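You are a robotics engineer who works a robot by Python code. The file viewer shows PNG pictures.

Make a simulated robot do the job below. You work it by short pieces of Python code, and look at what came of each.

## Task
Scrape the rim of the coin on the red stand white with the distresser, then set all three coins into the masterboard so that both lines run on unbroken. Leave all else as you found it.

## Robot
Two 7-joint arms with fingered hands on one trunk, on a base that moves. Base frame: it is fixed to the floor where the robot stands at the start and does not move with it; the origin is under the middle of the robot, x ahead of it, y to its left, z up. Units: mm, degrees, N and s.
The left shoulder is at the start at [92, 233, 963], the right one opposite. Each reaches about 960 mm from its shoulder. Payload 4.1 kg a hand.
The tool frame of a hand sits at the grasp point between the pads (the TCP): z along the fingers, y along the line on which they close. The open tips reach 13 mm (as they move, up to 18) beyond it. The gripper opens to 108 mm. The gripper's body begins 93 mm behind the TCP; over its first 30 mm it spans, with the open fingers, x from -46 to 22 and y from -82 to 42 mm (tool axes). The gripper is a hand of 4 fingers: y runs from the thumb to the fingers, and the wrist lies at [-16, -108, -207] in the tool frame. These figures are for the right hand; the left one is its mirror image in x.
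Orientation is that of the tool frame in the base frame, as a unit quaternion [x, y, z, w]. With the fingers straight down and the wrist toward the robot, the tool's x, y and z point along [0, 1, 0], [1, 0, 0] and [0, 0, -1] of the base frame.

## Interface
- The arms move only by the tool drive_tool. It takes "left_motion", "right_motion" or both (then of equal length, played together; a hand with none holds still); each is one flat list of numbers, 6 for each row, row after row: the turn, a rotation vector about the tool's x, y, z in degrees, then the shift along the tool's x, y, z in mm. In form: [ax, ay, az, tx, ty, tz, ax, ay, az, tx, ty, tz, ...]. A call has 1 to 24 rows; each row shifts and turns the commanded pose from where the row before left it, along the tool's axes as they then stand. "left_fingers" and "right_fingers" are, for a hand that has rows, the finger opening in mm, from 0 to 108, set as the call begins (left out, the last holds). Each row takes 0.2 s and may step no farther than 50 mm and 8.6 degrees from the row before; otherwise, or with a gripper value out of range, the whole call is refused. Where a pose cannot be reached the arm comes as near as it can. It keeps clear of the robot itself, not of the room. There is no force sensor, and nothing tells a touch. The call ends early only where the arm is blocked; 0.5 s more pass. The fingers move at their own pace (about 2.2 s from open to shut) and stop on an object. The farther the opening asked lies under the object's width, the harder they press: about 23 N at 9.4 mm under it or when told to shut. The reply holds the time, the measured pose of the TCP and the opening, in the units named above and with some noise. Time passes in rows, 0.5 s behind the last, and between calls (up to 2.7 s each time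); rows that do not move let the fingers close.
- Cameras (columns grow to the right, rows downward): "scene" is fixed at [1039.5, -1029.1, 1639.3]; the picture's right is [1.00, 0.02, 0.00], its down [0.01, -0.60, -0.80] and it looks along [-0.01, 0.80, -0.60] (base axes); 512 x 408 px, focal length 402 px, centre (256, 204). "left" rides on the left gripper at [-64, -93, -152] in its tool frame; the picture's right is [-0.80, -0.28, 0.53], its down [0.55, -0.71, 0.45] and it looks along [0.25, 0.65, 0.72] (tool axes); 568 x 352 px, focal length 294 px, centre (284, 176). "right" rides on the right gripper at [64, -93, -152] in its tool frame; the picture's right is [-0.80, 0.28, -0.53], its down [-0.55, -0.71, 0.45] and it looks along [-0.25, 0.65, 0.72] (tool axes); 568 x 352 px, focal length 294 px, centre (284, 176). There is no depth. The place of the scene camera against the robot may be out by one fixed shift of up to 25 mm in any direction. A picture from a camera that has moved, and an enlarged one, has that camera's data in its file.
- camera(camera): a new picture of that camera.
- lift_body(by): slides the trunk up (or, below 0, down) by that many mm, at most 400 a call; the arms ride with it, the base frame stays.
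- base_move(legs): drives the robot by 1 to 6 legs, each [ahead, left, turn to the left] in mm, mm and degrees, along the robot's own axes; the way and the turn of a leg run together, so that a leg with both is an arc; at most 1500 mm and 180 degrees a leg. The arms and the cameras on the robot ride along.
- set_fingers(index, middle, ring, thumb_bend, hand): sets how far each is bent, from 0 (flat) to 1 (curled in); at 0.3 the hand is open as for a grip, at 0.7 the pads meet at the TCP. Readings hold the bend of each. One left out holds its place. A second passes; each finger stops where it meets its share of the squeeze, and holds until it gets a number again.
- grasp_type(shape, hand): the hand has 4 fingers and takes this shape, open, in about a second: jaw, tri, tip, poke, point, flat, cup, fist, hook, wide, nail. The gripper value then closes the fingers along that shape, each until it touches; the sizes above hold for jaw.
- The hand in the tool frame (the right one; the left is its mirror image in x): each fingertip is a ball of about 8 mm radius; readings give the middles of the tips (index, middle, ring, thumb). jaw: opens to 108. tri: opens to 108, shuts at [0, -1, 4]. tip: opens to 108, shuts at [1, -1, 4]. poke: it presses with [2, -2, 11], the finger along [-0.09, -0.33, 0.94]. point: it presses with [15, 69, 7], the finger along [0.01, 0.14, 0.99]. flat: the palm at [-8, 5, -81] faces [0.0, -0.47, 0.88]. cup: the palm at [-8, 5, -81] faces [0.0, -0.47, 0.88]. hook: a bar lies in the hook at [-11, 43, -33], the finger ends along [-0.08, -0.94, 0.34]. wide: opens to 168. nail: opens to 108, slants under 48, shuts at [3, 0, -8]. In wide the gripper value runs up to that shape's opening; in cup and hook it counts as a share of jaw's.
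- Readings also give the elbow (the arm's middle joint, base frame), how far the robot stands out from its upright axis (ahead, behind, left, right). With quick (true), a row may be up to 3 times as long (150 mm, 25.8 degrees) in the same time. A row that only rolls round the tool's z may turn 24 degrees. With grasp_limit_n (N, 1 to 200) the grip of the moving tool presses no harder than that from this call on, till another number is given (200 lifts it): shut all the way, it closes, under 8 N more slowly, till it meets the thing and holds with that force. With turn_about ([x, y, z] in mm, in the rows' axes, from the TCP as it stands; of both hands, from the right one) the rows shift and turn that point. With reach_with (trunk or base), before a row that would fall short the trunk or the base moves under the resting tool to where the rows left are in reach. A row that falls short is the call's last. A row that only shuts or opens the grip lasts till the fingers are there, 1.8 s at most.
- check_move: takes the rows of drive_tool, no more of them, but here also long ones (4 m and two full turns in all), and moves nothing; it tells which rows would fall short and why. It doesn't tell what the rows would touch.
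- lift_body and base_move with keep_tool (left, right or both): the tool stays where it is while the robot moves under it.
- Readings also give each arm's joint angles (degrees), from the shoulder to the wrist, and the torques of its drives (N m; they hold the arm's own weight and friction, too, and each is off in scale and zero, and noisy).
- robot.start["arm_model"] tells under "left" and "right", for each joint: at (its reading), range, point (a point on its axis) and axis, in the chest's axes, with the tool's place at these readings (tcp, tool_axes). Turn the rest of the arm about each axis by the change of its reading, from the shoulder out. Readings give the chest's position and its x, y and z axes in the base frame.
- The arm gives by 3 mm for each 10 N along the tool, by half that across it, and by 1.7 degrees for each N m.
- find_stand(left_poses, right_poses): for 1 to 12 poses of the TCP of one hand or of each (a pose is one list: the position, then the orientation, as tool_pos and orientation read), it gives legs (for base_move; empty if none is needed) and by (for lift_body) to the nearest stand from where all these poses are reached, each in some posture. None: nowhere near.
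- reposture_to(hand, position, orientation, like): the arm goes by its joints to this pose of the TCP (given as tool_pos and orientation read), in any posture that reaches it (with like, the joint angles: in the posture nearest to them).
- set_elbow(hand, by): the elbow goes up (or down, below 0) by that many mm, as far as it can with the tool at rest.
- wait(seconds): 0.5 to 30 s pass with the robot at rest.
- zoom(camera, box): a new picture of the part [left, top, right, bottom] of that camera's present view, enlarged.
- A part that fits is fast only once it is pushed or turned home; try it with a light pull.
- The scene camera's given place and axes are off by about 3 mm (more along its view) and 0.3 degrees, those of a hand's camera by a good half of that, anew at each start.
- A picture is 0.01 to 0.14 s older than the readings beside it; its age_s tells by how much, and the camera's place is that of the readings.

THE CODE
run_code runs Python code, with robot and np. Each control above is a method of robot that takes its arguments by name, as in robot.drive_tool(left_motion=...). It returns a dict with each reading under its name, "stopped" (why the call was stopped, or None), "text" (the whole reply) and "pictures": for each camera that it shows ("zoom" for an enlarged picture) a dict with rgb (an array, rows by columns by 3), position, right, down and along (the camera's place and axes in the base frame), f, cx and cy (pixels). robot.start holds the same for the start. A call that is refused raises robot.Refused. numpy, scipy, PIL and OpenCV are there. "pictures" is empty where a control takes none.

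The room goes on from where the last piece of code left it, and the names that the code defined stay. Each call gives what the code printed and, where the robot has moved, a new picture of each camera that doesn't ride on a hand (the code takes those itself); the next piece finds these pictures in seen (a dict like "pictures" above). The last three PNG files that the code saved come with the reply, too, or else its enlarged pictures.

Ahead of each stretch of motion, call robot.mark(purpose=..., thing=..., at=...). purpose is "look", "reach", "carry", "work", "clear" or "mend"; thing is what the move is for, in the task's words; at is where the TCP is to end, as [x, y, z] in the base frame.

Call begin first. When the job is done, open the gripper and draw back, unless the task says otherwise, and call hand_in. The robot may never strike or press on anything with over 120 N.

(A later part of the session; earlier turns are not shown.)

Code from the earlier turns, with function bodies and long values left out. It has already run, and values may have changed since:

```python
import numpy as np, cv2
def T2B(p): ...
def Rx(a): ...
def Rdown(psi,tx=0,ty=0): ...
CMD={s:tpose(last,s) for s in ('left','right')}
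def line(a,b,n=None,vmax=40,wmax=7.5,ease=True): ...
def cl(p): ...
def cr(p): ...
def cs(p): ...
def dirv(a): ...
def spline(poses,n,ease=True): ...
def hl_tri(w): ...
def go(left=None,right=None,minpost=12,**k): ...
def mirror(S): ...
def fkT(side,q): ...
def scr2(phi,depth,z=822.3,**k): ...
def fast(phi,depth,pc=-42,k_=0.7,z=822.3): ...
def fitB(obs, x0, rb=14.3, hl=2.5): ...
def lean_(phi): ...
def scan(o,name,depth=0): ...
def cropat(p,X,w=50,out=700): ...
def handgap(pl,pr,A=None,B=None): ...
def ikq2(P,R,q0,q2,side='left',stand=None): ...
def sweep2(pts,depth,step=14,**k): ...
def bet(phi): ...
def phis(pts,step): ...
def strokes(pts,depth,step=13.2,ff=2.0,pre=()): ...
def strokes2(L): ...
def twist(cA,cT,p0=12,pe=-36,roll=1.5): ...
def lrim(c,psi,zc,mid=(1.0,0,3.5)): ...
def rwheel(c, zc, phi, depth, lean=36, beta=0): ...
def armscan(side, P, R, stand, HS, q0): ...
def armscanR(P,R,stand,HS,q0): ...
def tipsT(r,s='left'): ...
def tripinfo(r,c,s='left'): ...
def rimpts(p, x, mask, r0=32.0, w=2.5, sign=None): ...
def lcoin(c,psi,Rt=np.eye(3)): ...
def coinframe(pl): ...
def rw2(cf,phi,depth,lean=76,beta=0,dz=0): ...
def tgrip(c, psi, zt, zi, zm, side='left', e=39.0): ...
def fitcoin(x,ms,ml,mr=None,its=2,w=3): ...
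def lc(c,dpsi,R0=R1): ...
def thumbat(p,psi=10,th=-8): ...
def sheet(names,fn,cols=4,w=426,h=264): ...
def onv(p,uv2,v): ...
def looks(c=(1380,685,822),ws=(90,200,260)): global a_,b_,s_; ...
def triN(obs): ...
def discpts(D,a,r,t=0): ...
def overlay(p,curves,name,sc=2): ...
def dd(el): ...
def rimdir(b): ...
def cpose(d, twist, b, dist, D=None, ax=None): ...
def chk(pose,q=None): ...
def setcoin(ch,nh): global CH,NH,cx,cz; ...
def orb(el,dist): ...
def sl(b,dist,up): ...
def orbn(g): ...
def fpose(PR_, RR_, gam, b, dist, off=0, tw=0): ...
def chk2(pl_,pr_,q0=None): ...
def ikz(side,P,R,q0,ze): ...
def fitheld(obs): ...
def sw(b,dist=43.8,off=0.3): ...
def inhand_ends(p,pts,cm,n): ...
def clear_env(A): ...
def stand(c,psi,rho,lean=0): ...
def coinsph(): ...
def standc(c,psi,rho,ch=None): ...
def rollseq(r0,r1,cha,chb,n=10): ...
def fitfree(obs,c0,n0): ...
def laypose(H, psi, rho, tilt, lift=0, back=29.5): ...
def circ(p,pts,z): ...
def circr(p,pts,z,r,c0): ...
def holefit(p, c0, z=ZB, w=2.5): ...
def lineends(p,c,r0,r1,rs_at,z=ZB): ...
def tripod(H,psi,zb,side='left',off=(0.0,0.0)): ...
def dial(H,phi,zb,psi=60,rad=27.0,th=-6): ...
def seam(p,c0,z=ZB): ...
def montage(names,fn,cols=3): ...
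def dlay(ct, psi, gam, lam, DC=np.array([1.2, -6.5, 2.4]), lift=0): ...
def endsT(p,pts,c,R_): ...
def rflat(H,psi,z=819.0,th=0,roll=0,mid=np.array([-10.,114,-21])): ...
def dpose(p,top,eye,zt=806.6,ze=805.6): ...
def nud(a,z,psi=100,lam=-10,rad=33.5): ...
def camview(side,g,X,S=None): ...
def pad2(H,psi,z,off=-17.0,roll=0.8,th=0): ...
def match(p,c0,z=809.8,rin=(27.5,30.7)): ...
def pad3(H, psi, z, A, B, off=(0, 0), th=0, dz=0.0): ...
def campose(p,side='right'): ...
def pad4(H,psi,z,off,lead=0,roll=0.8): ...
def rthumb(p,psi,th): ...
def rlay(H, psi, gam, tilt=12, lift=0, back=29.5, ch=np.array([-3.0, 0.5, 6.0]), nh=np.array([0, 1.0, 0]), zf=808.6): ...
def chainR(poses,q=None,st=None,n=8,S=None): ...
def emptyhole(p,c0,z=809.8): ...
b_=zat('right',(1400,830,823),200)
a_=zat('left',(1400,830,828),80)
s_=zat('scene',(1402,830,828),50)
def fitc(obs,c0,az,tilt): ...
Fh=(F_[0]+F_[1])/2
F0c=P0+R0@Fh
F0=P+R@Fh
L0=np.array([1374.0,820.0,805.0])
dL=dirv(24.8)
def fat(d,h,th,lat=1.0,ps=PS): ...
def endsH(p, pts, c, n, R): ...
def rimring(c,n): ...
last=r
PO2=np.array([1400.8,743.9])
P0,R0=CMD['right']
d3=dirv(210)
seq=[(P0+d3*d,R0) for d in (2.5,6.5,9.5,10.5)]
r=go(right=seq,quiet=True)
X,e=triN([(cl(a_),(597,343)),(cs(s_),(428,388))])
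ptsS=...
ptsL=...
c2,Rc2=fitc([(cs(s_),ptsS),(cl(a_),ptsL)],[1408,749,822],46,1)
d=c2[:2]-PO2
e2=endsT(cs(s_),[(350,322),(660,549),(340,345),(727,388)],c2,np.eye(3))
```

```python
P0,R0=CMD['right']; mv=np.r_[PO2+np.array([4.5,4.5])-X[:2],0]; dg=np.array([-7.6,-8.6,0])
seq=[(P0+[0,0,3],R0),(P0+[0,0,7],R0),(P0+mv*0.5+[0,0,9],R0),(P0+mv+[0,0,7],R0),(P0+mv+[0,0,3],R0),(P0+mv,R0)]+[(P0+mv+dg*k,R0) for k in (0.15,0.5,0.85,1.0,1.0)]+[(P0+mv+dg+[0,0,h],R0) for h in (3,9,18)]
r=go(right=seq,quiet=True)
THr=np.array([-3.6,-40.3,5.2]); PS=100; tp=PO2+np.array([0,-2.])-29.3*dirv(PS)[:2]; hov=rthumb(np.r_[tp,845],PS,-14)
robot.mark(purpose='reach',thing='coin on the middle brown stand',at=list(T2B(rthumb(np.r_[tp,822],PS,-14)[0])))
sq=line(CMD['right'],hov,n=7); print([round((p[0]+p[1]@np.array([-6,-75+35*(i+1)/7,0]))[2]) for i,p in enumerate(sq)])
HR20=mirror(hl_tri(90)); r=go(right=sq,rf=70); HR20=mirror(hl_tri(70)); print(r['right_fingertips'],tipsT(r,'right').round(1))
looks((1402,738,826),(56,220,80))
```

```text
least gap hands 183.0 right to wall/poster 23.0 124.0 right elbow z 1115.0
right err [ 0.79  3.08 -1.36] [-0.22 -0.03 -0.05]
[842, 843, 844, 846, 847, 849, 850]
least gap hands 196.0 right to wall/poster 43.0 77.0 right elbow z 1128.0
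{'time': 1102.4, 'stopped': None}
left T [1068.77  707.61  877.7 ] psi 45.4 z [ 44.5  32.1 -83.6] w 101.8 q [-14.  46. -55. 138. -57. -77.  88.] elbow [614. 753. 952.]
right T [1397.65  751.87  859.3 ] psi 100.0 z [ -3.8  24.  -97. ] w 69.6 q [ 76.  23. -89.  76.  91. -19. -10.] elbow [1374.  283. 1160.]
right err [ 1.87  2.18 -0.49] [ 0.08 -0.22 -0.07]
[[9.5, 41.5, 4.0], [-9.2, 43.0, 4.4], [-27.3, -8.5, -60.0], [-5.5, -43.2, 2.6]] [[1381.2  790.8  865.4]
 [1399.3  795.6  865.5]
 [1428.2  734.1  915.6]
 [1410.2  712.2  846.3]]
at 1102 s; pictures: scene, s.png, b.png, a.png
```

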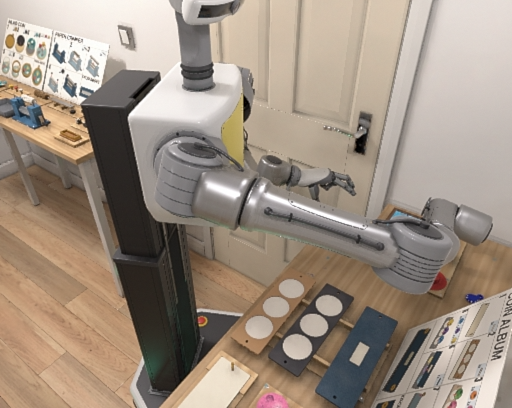

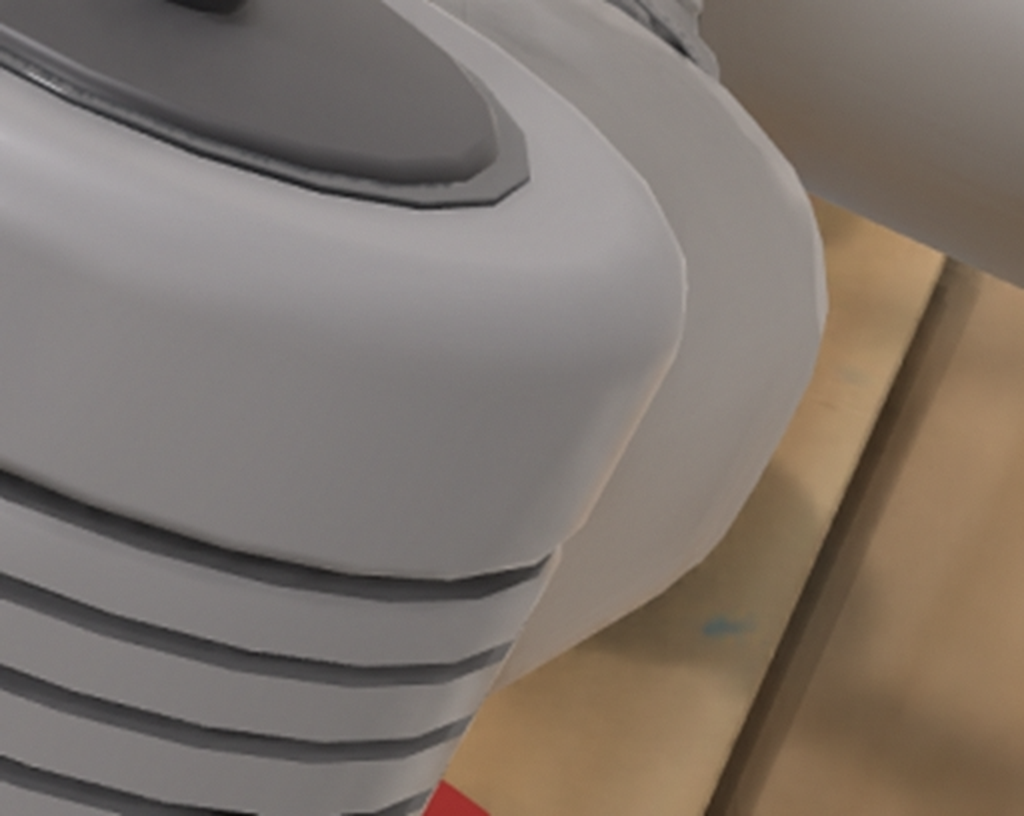

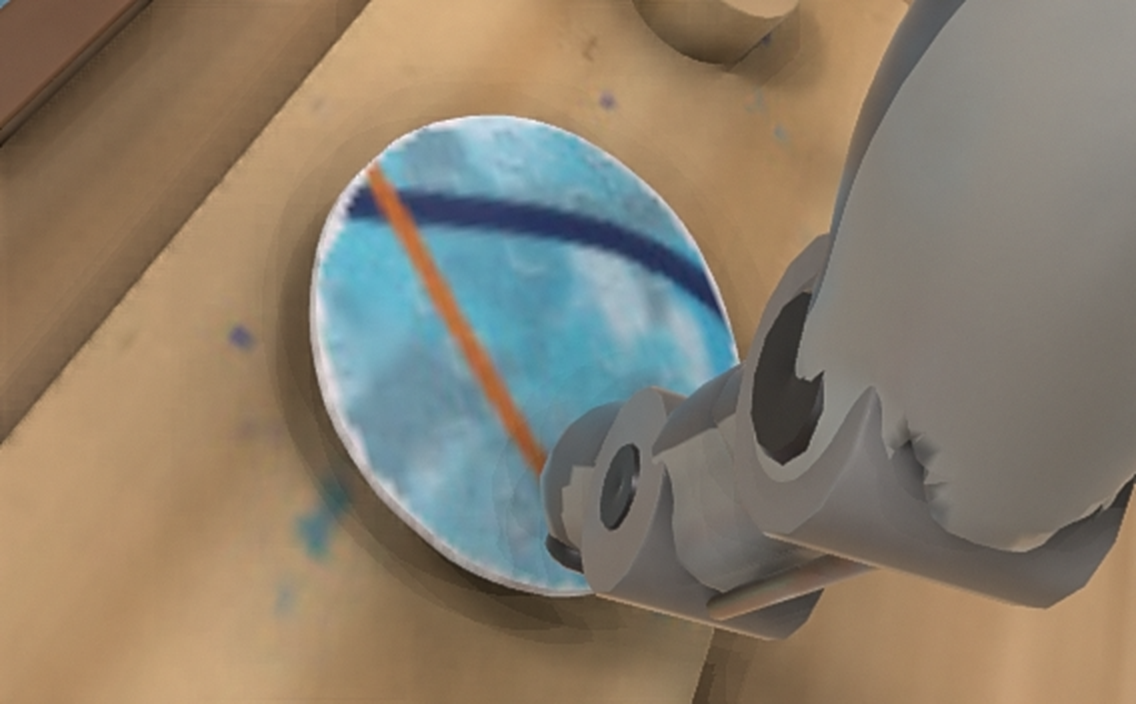

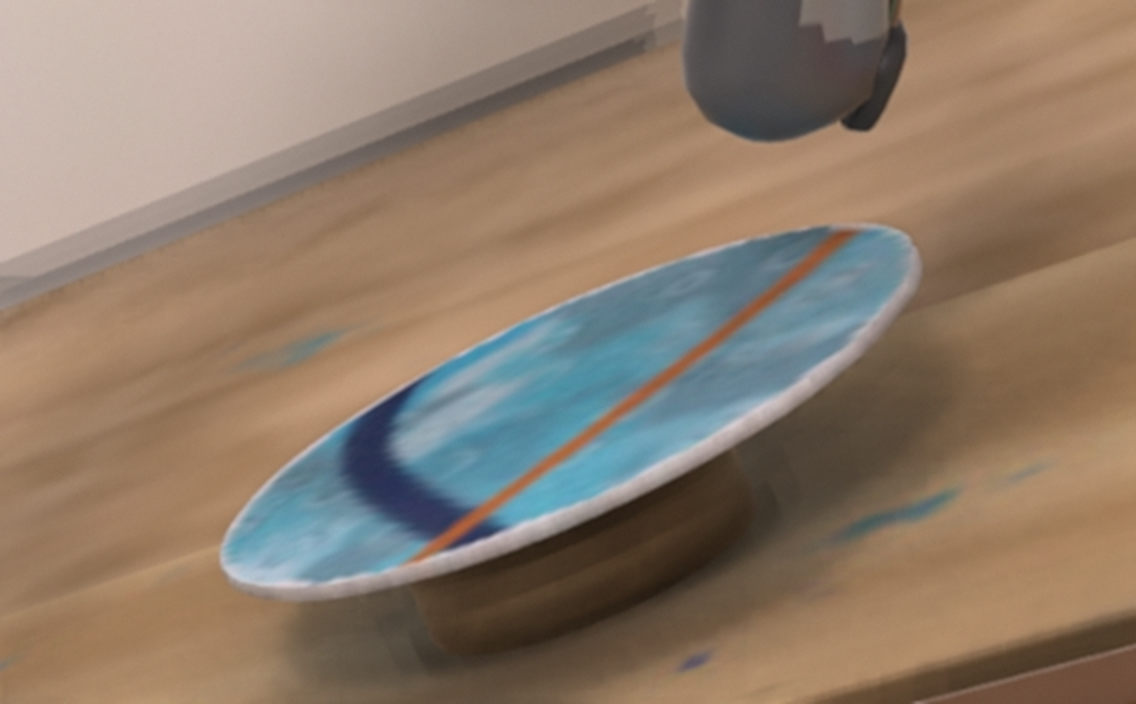

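```python
pR=[(320,300),(325,240),(355,185),(400,140),(450,119),(505,116),(570,132),(640,180),(700,255),(738,355),(330,380),(360,455),(410,520),(470,567),(540,591)]
pL=[(222,555),(248,508),(325,443),(425,375),(540,314),(660,266),(760,236),(850,224),(905,236),(910,272),(862,330),(780,395),(660,462),(540,520),(420,561),(310,585),(245,580)]
for z in (821,822,823): print(z,circ(cr(b_),pR,z),circ(cl(a_),pL,z))
c2,Rc2=fitc([(cr(b_),pR),(cl(a_),pL)],[1401,742,822],46,0.5)
cc=circ(cr(b_),pR,822)[0]; e2=endsT(cr(b_),[(372,168),(353,205),(718,297)],np.r_[cc[:2],822],np.eye(3)); print(e2,(np.array([83.3,97.2,314.5-360])-[e[0] for e in e2]).round(1))
P,R=campose(b_); print('thumb by hand',(P+R@np.array([-3.9,-42.0,4.7])).round(1),triN([(cl(a_),(775,52)),(cr(b_),(622,486))]))
```

```text
821 (array([1399.1,  742.3,   32.2]), np.float64(0.3)) (array([1404.9,  742.8,   31.4]), np.float64(1.2))
822 (array([1398.8,  741.5,   32. ]), np.float64(0.3)) (array([1401.9,  741.4,   31.2]), np.float64(1.2))
823 (array([1398.5,  740.8,   31.8]), np.float64(0.3)) (array([1398.9,  740.1,   31. ]), np.float64(1.2))
centre [1398.72  740.69  822.98] normal [0.01 0.01 1.  ] tilt 0.9 res 1.18 low [1421.64  763.02  822.47] high [1375.8   718.36  823.5 ]
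falls toward 44.2
[(173.4, 31.5), (185.1, 30.7), (47.8, 31.4)] [-90.1 -87.9 -93.3]
thumb by hand [1406.7  712.9  845.4] (array([1407.63,  714.2 ,  845.17]), [np.float64(0.3), np.float64(0.3)])
at 1102 s; pictures: none, as the robot has not moved
```

```python
g=CMD['right']; THr=g[1].T@(np.array([1407.0,713.4,845.3])-g[0]); tp=np.array([1407.5,715.3])
seq=[rthumb(np.r_[tp,z],PS,th) for z,th in ((839,-14),(834,-14),(831,-14),(828.5,-14),(826,-13.5),(824,-13),(822.3,-12.5),(821,-12))]
robot.mark(purpose='work',thing='coin on the middle brown stand, tipped up to be pinched',at=list(T2B(seq[-1][0])))
r=go(right=seq); print(r['right_bend'])
looks((1402,736,830),(56,220,90)); P,R=campose(b_); print('thumb by hand',(P+R@np.array([-3.9,-42.0,4.7])).round(1))
```

```text
least gap hands 247.0 right to wall/poster 109.0 75.0 right elbow z 1146.0
{'time': 1104.4, 'stopped': None}
left T [1068.72  707.69  877.6 ] psi 45.4 z [ 44.5  32.1 -83.6] w 101.8 q [-14.  46. -55. 138. -57. -77.  88.] elbow [612. 751. 951.]
right T [1396.3   753.13  832.7 ] psi 100.1 z [ -3.4  20.3 -97.9] w 69.6 q [ 76.  20. -90.  72.  94. -20. -14.] elbow [1368.  298. 1150.]
right err [ 0.11  1.06 -1.47] [-0.08 -0.15  0.1 ]
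[0.44, 0.44, 0.95, 0.44]
thumb by hand [1407.2  713.6  820.9]
at 1104 s; pictures: scene, s.png, b.png, a.png
```

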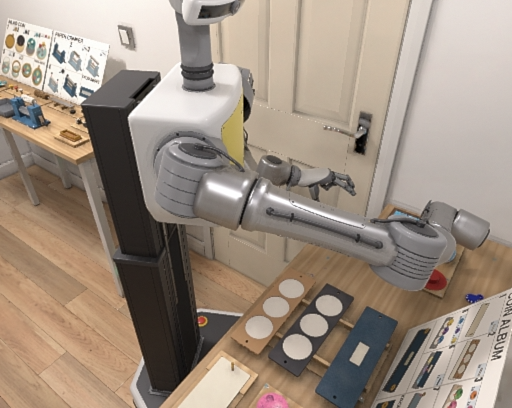

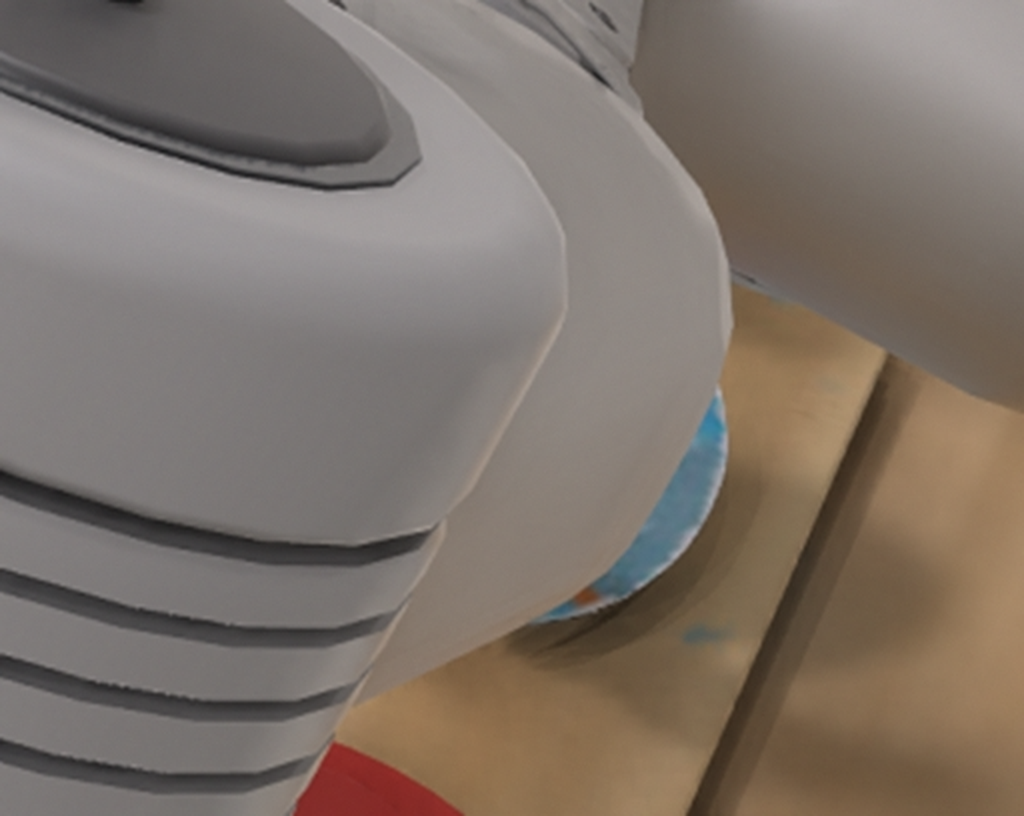

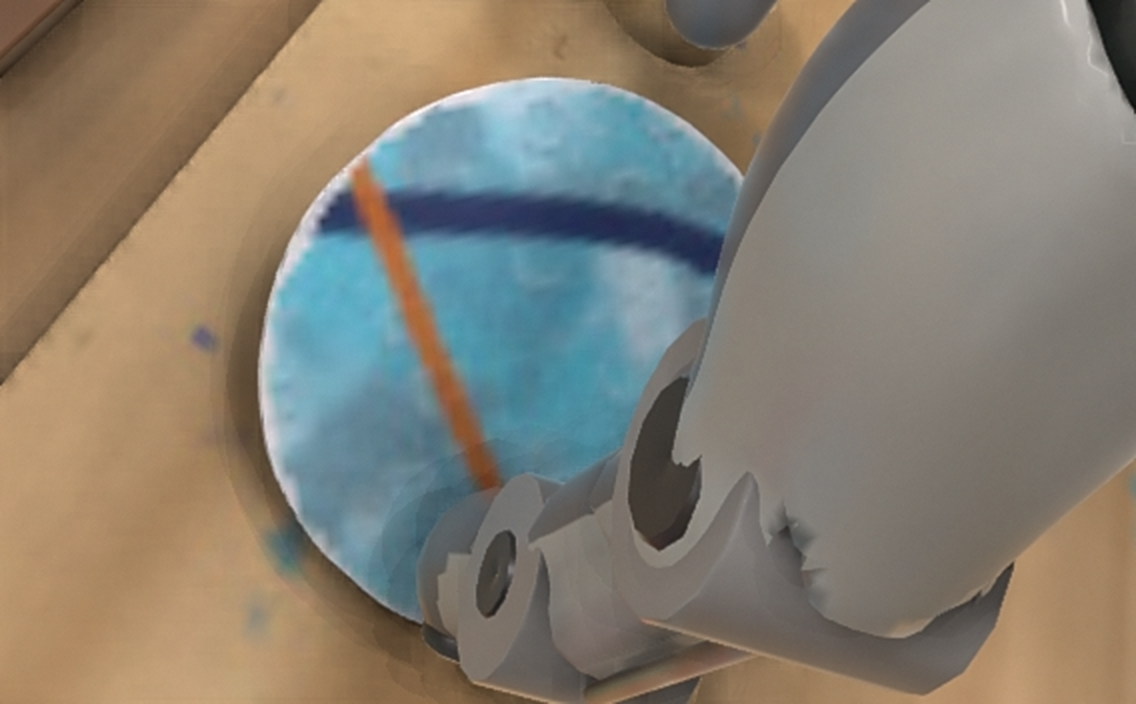

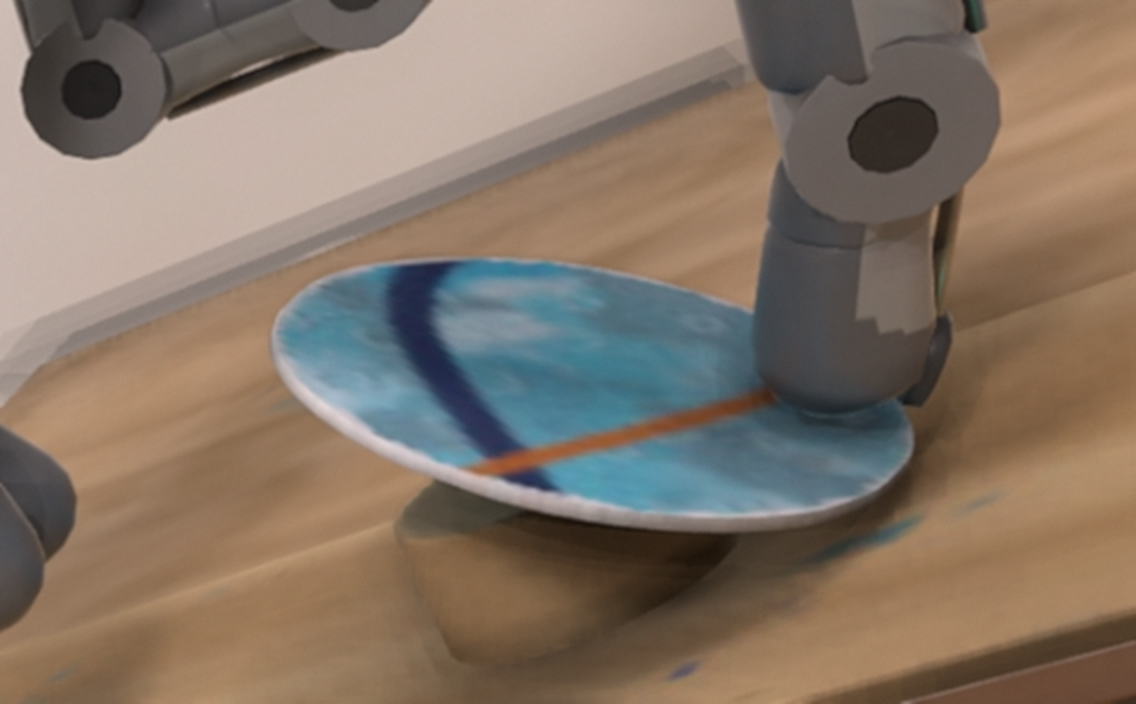

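```python
import inspect
print(F0c,F0,Fh,L0,dL)
looks((1401,735,828),(90,200,150))
```

```text
[1412.85  838.16  834.73] [1412.49  839.65  835.26] [-1.35  2.65  0.05] [1374.  820.  805.] [0.91 0.42 0.  ]
at 1104 s; pictures: s.png, b.png, a.png
```

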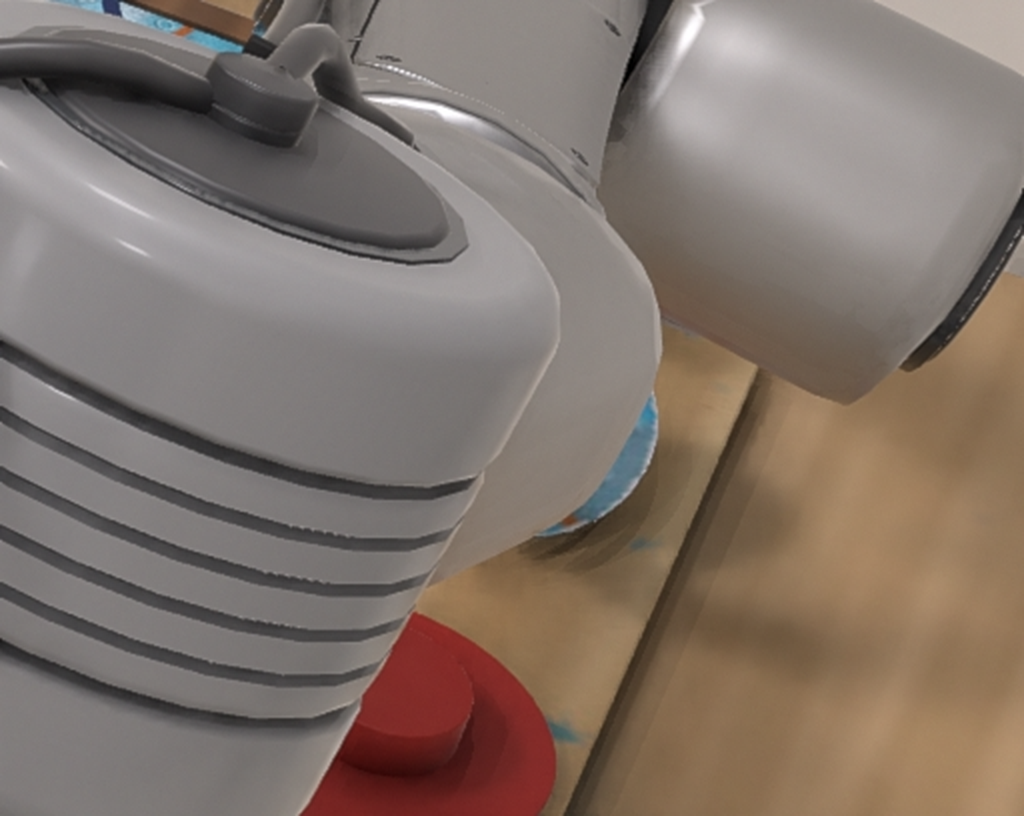

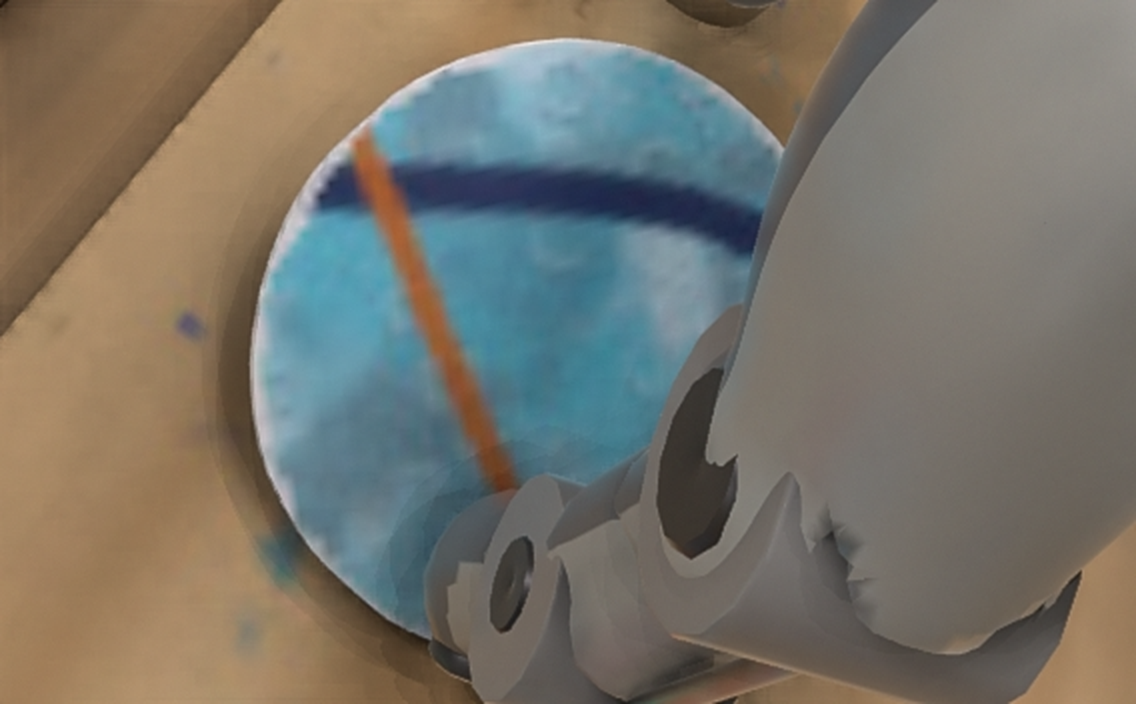

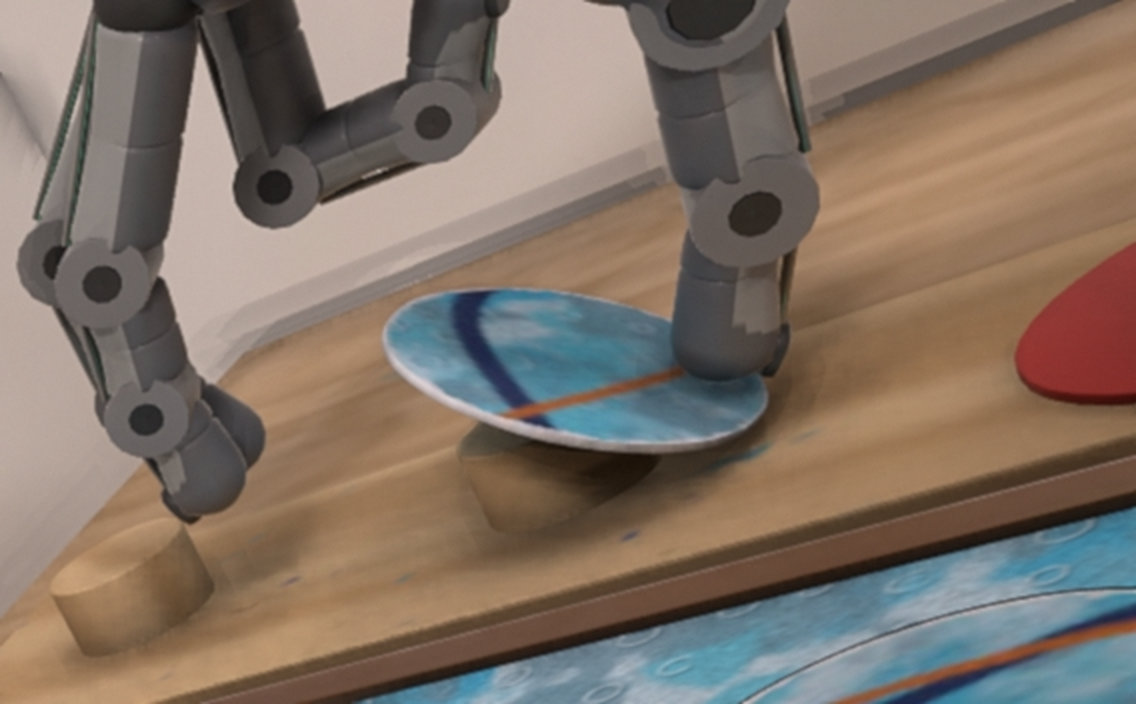

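```python
pb=[(780,147),(700,76),(630,46),(560,39),(490,52),(420,80),(360,125),(300,195),(268,265),(252,340),(256,430),(285,510),(340,577),(400,622)]
pa=[(384,338),(395,310),(440,293),(500,288),(560,292),(620,303),(665,318),(767,398),(750,424),(700,442),(640,446),(560,436),(480,410),(420,378)]
c2,R2=fitc([(cr(b_),pb),(cl(a_),pa)],(1403,740,826),285,30)
print(campose(b_)); print(tipsT(last,'right'))
```

```text
centre [1399.58  735.18  828.22] normal [ 0.11 -0.64  0.76] tilt 40.1 res 0.89 low [1403.61  711.05  807.6 ] high [1395.56  759.32  848.85]
falls toward 279.6
(array([1396.26,  752.4 ,  834.09]), array([[-0.98, -0.17, -0.03],
       [-0.18,  0.96,  0.2 ],
       [-0.  ,  0.2 , -0.98]]))
[[1380.51  793.22  837.39]
 [1397.8   797.06  837.28]
 [1426.67  737.53  889.72]
 [1409.06  713.01  821.27]]
at 1104 s; pictures: none, as the robot has not moved
```

```python
tgt=rthumb([1407.5,715.3,819.5],100,-12)
robot.mark(purpose='reach',thing='coin on the middle stand',at=list(T2B(tgt[0])))
r=go(right=line(CMD['right'],tgt,2,ease=False),quiet=True)
last=robot.set_fingers(index=0.735,middle=0.725,hand='right')
print(last['text'][:900])
r=go(right=[CMD['right']],quiet=True)
looks((1401,735,828),(90,200,150))
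print(campose(b_)); print(tipsT(last,'right')); print(last['right_fingertips'])
```

```text
least gap hands 247.0 right to wall/poster 109.0 78.0 right elbow z 1147.0
right err [ 0.38  1.37 -0.47] [-0.08 -0.15  0.1 ]
time: 1106.6
left_tool_pos: [1281.6, -22.1, 877.6]
left_orientation: [0.62, 0.73, 0.19, 0.214]
left_gripper_width: 101.8
left_shape: tri
left_bend: [0.33, 0.33, 0.95, 0.31]
left_fingertips: [[-9.4, 58.3, 5.2], [8.7, 58.2, 4.2], [27.2, -7.8, -58.9], [6.7, -57.0, 3.0]]
left_joint angles: [-14.0, 46.0, -54.7, 138.4, -56.7, -77.3, 88.2]
left_joint torques: [-2.02, 7.88, 3.97, 8.79, -1.15, 0.16, -0.04]
left_elbow: [929.9, 272.0, 951.1]
right_tool_pos: [1577.7, -170.1, 832.2]
right_orientation: [0.21, 0.972, 0.101, 0.023]
right_gripper_width: 41.0
right_shape: fingers
right_bend: [0.69, 0.67, 0.95, 0.47]
right_fingertips: [[9.2, 10.8, 4.1], [-10.0, 12.2, 3.1], [-27.3, -8.5, -60.0], [-5.5, -43.2, 2.6]]
right_joint angles: [75.4, 20.0, -89.8, 71.4, 93.9, -20.4, -14.1]
right_joint torques: [23.32, 7.61, 12.02, -0.29, -0.74, 0.66, -0.04]
right_elbow: [1294.5, -527.7, 1152.7]
trunk travel left (dow
right err [ 0.38  1.37 -0.47] [-0.08 -0.15  0.1 ]
(array([1397.14,  753.86,  832.21]), array([[-0.98, -0.17, -0.03],
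       [-0.17,  0.96,  0.2 ],
       [-0.  ,  0.2 , -0.98]]))
[[1387.65  752.77  831.76]
 [1406.23  758.48  832.2 ]
 [1426.95  737.84  889.22]
 [1409.33  713.32  820.77]]
[[8.9, 0.8, 0.6], [-10.4, 3.2, 0.7], [-27.3, -8.5, -60.0], [-5.5, -43.2, 2.6]]
at 1107 s; pictures: scene, s.png, b.png, a.png
```

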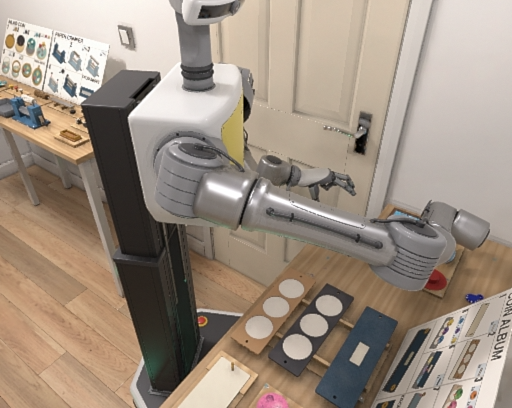

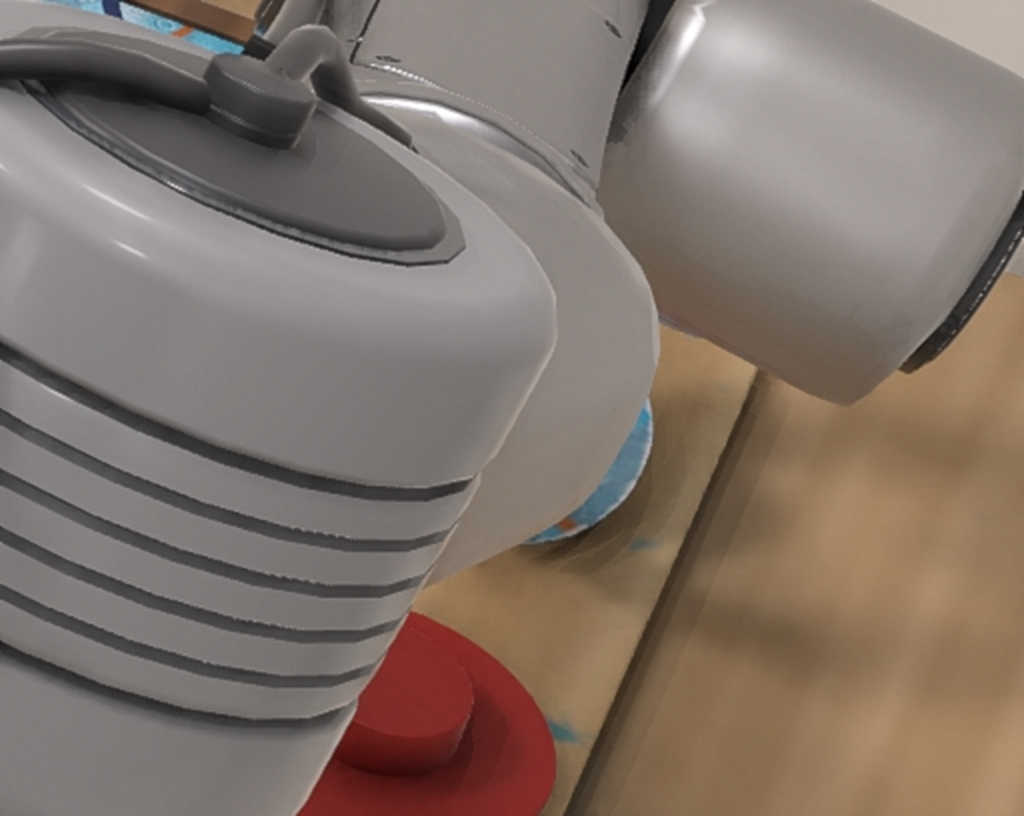

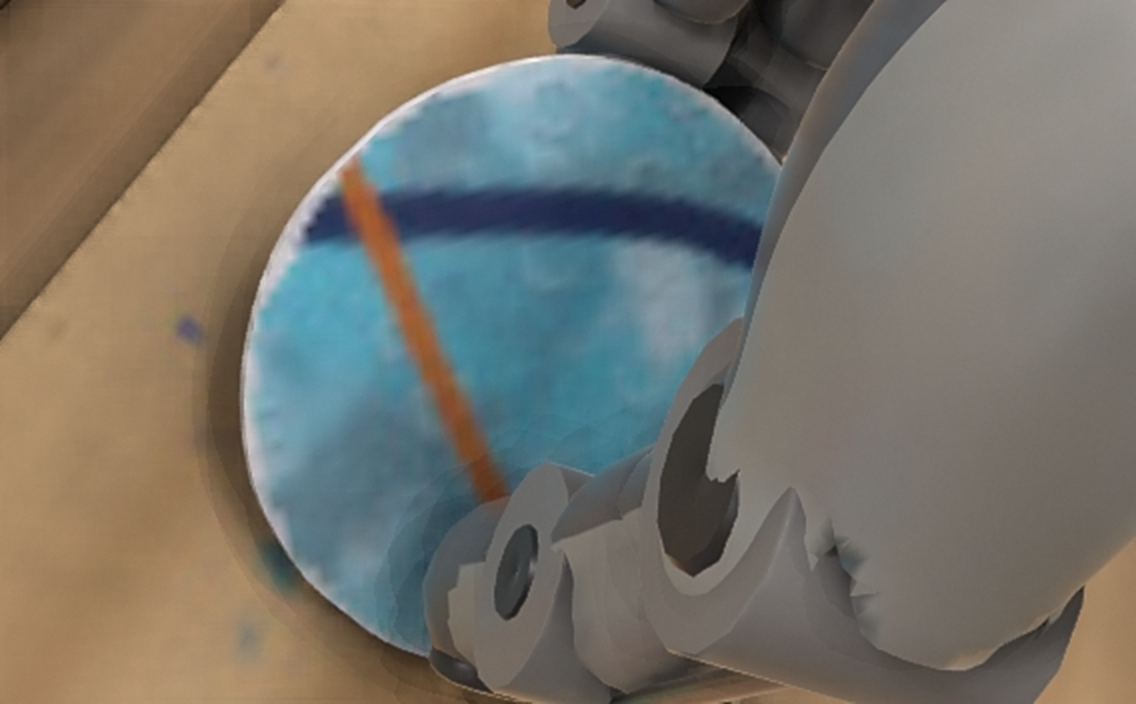

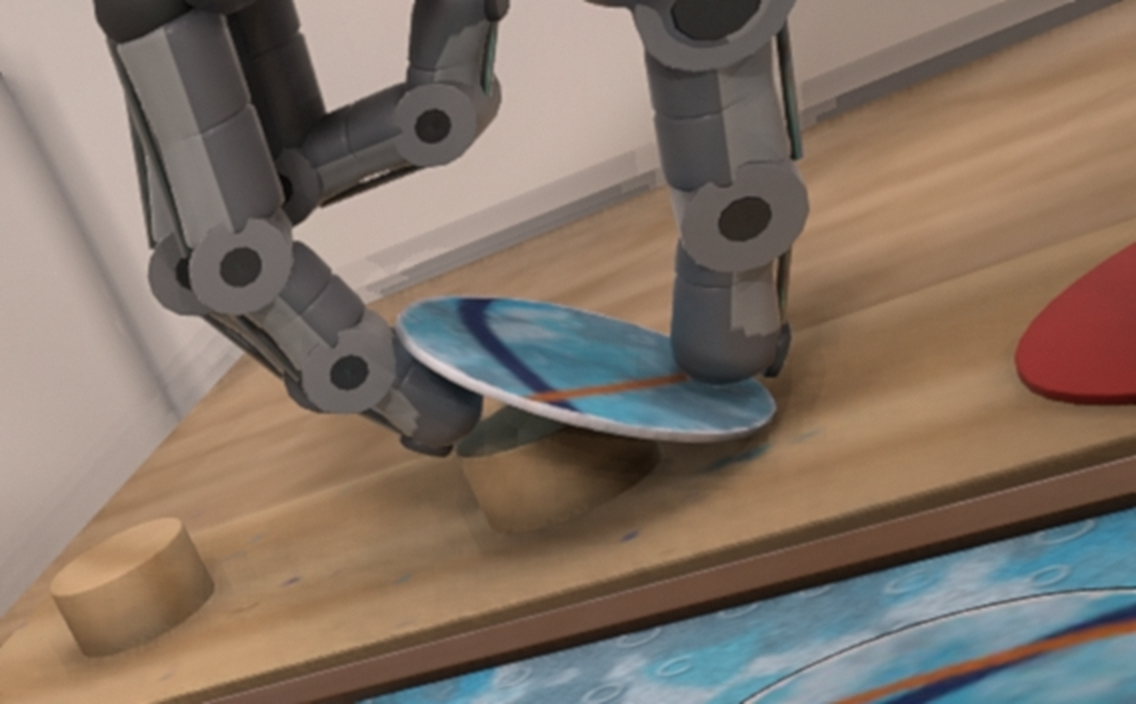

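```python
pb=[(780,162),(700,92),(630,62),(560,55),(490,66),(420,95),(360,141),(300,207),(262,280),(244,360),(246,440),(275,525),(330,596),(400,645)]
pa=[(397,325),(410,308),(450,297),(500,298),(560,305),(620,318),(665,334),(776,407),(760,425),(720,433),(660,433),(600,424),(520,402),(440,368)]
c2,R2=fitc([(cr(b_),pb),(cl(a_),pa)],c2,280,42)
Ph,Rh=campose(b_); print(Ph, CMD['right'][0])
ft=np.array(last['right_fingertips']); W=Ph+ft@Rh.T; print(W, (W-c2)@R2[:,2])
```

```text
centre [1400.04  733.96  827.52] normal [ 0.2  -0.64  0.75] tilt 41.8 res 0.91 low [1407.22  711.21  806.2 ] high [1392.85  756.72  848.83]
falls toward 287.4
[1397.14  753.86  832.21] [1396.19  752.07  832.67]
[[1388.22  753.2   831.74]
 [1406.8   758.9   832.22]
 [1427.35  738.33  889.33]
 [1409.91  713.72  820.86]] [-11.43 -10.99  48.78   9.88]
at 1107 s; pictures: none, as the robot has not moved
```

```python
L0=np.array([1407,712,805.]); dL=dirv(107.4); Fh=ft[:2].mean(0)
F0=Ph+Rh@Fh; F0c=CMD['right'][0]+CMD['right'][1]@Fh
def fat(d,h,th,lat=-3.5,ps=100): R_=Rdown(ps)@Rx(th); return F0c+(L0+d*dL+[0,0,h]+lat*dirv(197.4)-F0)-R_@Fh,R_
way=[CMD['right']]+[fat(*w) for w in [(42.5,31,-12,-4),(38.6,35.6,-11.5,-3.8),(32,39.2,-9,-3.5),(23,38.8,-5.5,-3.2),(15.5,36.5,-2,-3)]]
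for w in way: print(w[0].round(1), (w[0]+w[1]@ft[3]).round(1))
robot.mark(purpose='reach',thing='coin on the middle stand',at=list(T2B(way[-1][0])))
r=go(right=spline(way,10),quiet=True)
looks((1403,722,835),(90,240,150))
print(campose(b_)); print(last['right_fingertips'])
```

```text
[1396.2  752.1  832.7] [1408.8  711.9  821.1]
[1396.8  749.8  836.7] [1409.4  709.6  825.2]
[1397.8  746.   841.3] [1410.4  705.8  830.1]
[1399.4  739.6  845. ] [1412.2  698.9  835.7]
[1401.8  731.   844.7] [1414.7  689.8  838. ]
[1403.9  723.8  842.5] [1416.8  682.3  838.4]
least gap hands 249.0 right to wall/poster 111.0 78.0 right elbow z 1150.0
right err [ 0.7   1.93 -0.05] [-0.12 -0.33  0.01]
(array([1403.39,  725.29,  842.49]), array([[-0.98, -0.18,  0.  ],
       [-0.18,  0.98,  0.03],
       [-0.01,  0.03, -1.  ]]))
[[8.9, 0.8, 0.6], [-10.4, 3.2, 0.7], [-27.3, -8.5, -60.0], [-5.5, -43.2, 2.6]]
at 1110 s; pictures: scene, s.png, b.png, a.png
```

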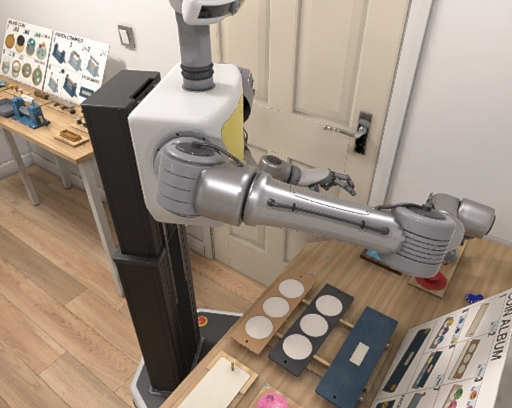

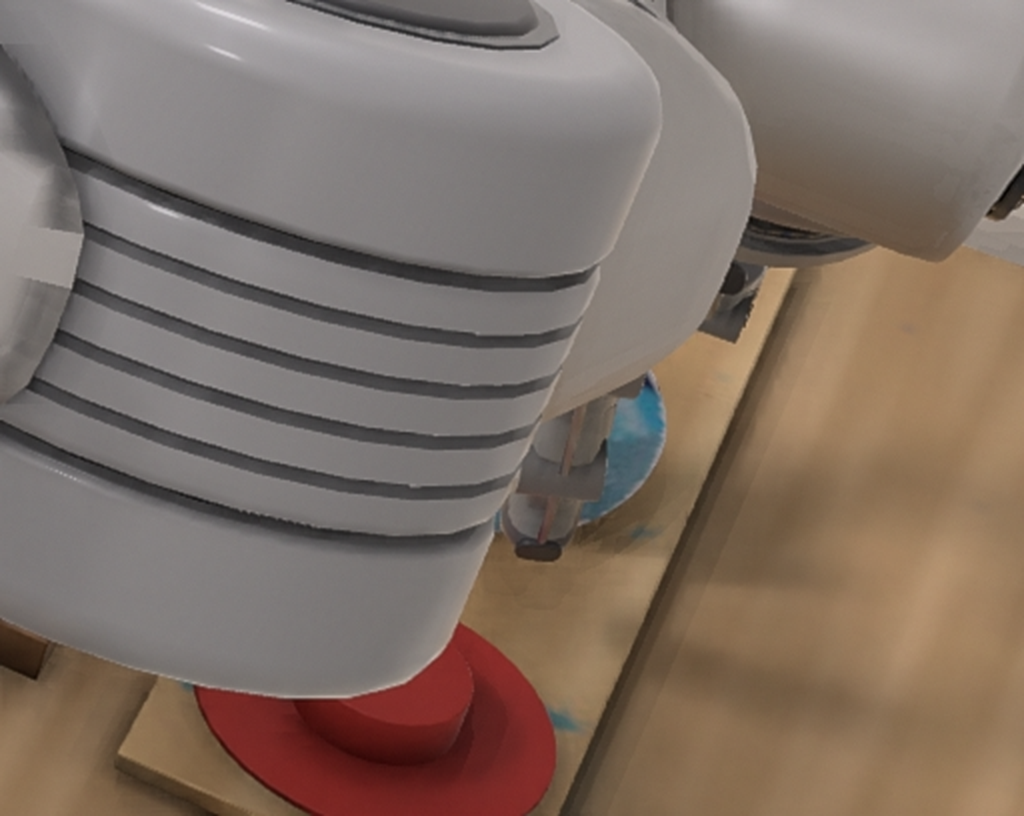

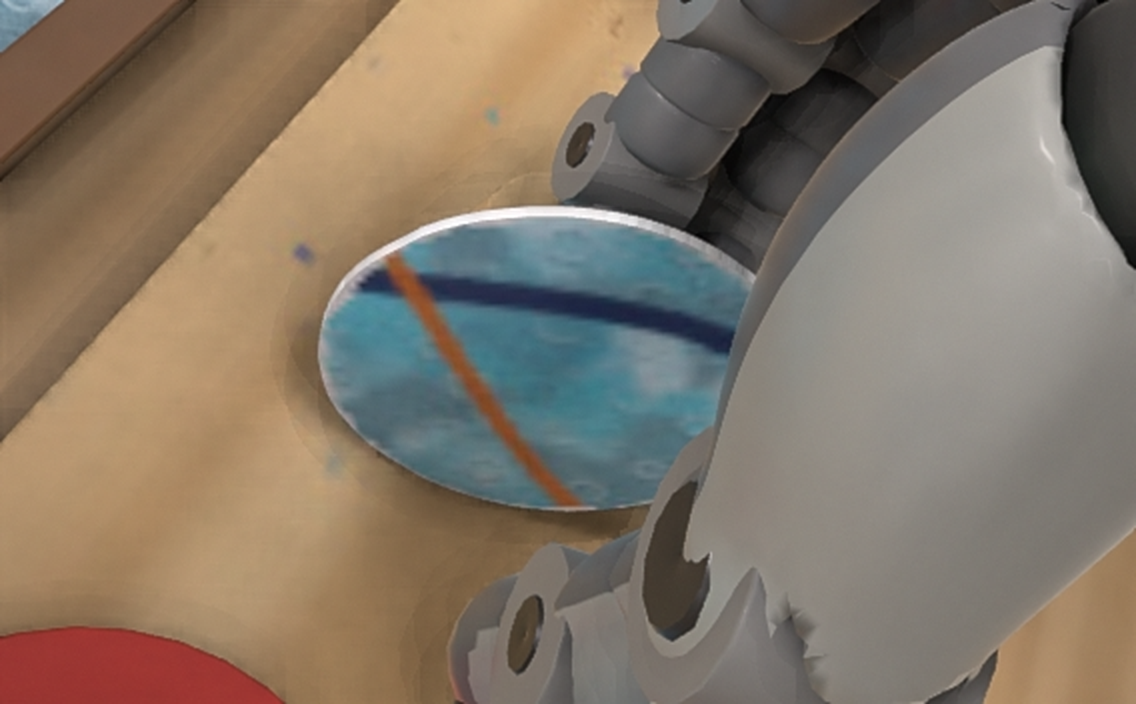

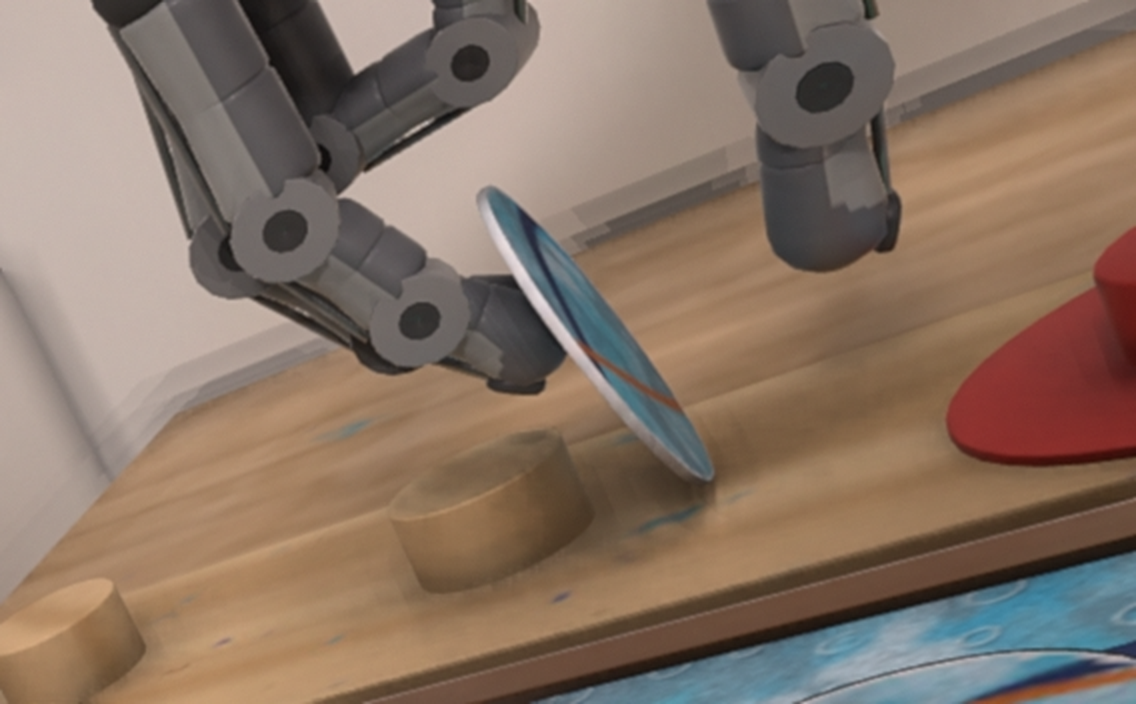

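```python
pb=[(750,277),(690,243),(620,222),(540,215),(470,223),(410,245),(360,277),(330,315),(322,355),(335,400),(370,442),(430,480),(500,503),(570,511),(640,505)]
pa=[(490,187),(520,207),(560,253),(610,315),(660,380),(700,440),(714,472),(680,457),(640,415),(590,355),(540,290),(505,235)]
c2,R2=fitc([(cr(b_),pb),(cl(a_),pa)],(1404,718,836),287,78)
Ph,Rh=campose(b_); print('in hand',Rh.T@(c2-Ph),Rh.T@R2[:,2]); W=Ph+ft@Rh.T; print((W-c2)@R2[:,2])
print(endsH(cr(b_),[(392,253),(572,509),(357,282)],c2,R2[:,2],Rh))
```

```text
centre [1403.26  717.14  837.12] normal [ 0.31 -0.92  0.23] tilt 76.9 res 0.55 low [1405.59  710.25  805.96] high [1400.92  724.02  868.28]
falls toward 288.8
in hand [ 1.61 -8.17  5.1 ] [-0.15 -0.96 -0.26]
[-8.49 -7.96 21.26 35.16]
[(72.3, 32.2), (214.0, 31.7), (85.5, 31.9)]
at 1110 s; pictures: none, as the robot has not moved
```

```python
P0,R0=CMD['right']; yh=dirv(100)
seq=[(P0-s*yh+min(1,(i+1)/5)*1.0*dirv(190),R0) for i,s in enumerate([4,8,9.5,10,10.5,11,11.5])]
robot.mark(purpose='reach',thing='coin on the middle stand',at=list(T2B(seq[-1][0])))
r=go(right=seq,rf=7,quiet=True)
looks((1403,716,835),(90,240,150))
print(campose(b_)); print(last['right_fingertips'],last['right_gripper_width'])
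```

```text
least gap hands 256.0 right to wall/poster 115.0 85.0 right elbow z 1181.0
right err [ 0.89  2.49 -0.25] [-0.12 -0.33  0.01]
(array([1406.  ,  713.77,  842.98]), array([[-0.98, -0.18,  0.  ],
       [-0.18,  0.98,  0.03],
       [-0.01,  0.03, -1.  ]]))
[[9.4, 10.1, 4.4], [-9.4, 9.3, 3.7], [-27.3, -8.5, -60.0], [1.2, -11.0, 2.6]] 7.7
at 1111 s; pictures: scene, s.png, b.png, a.png
```

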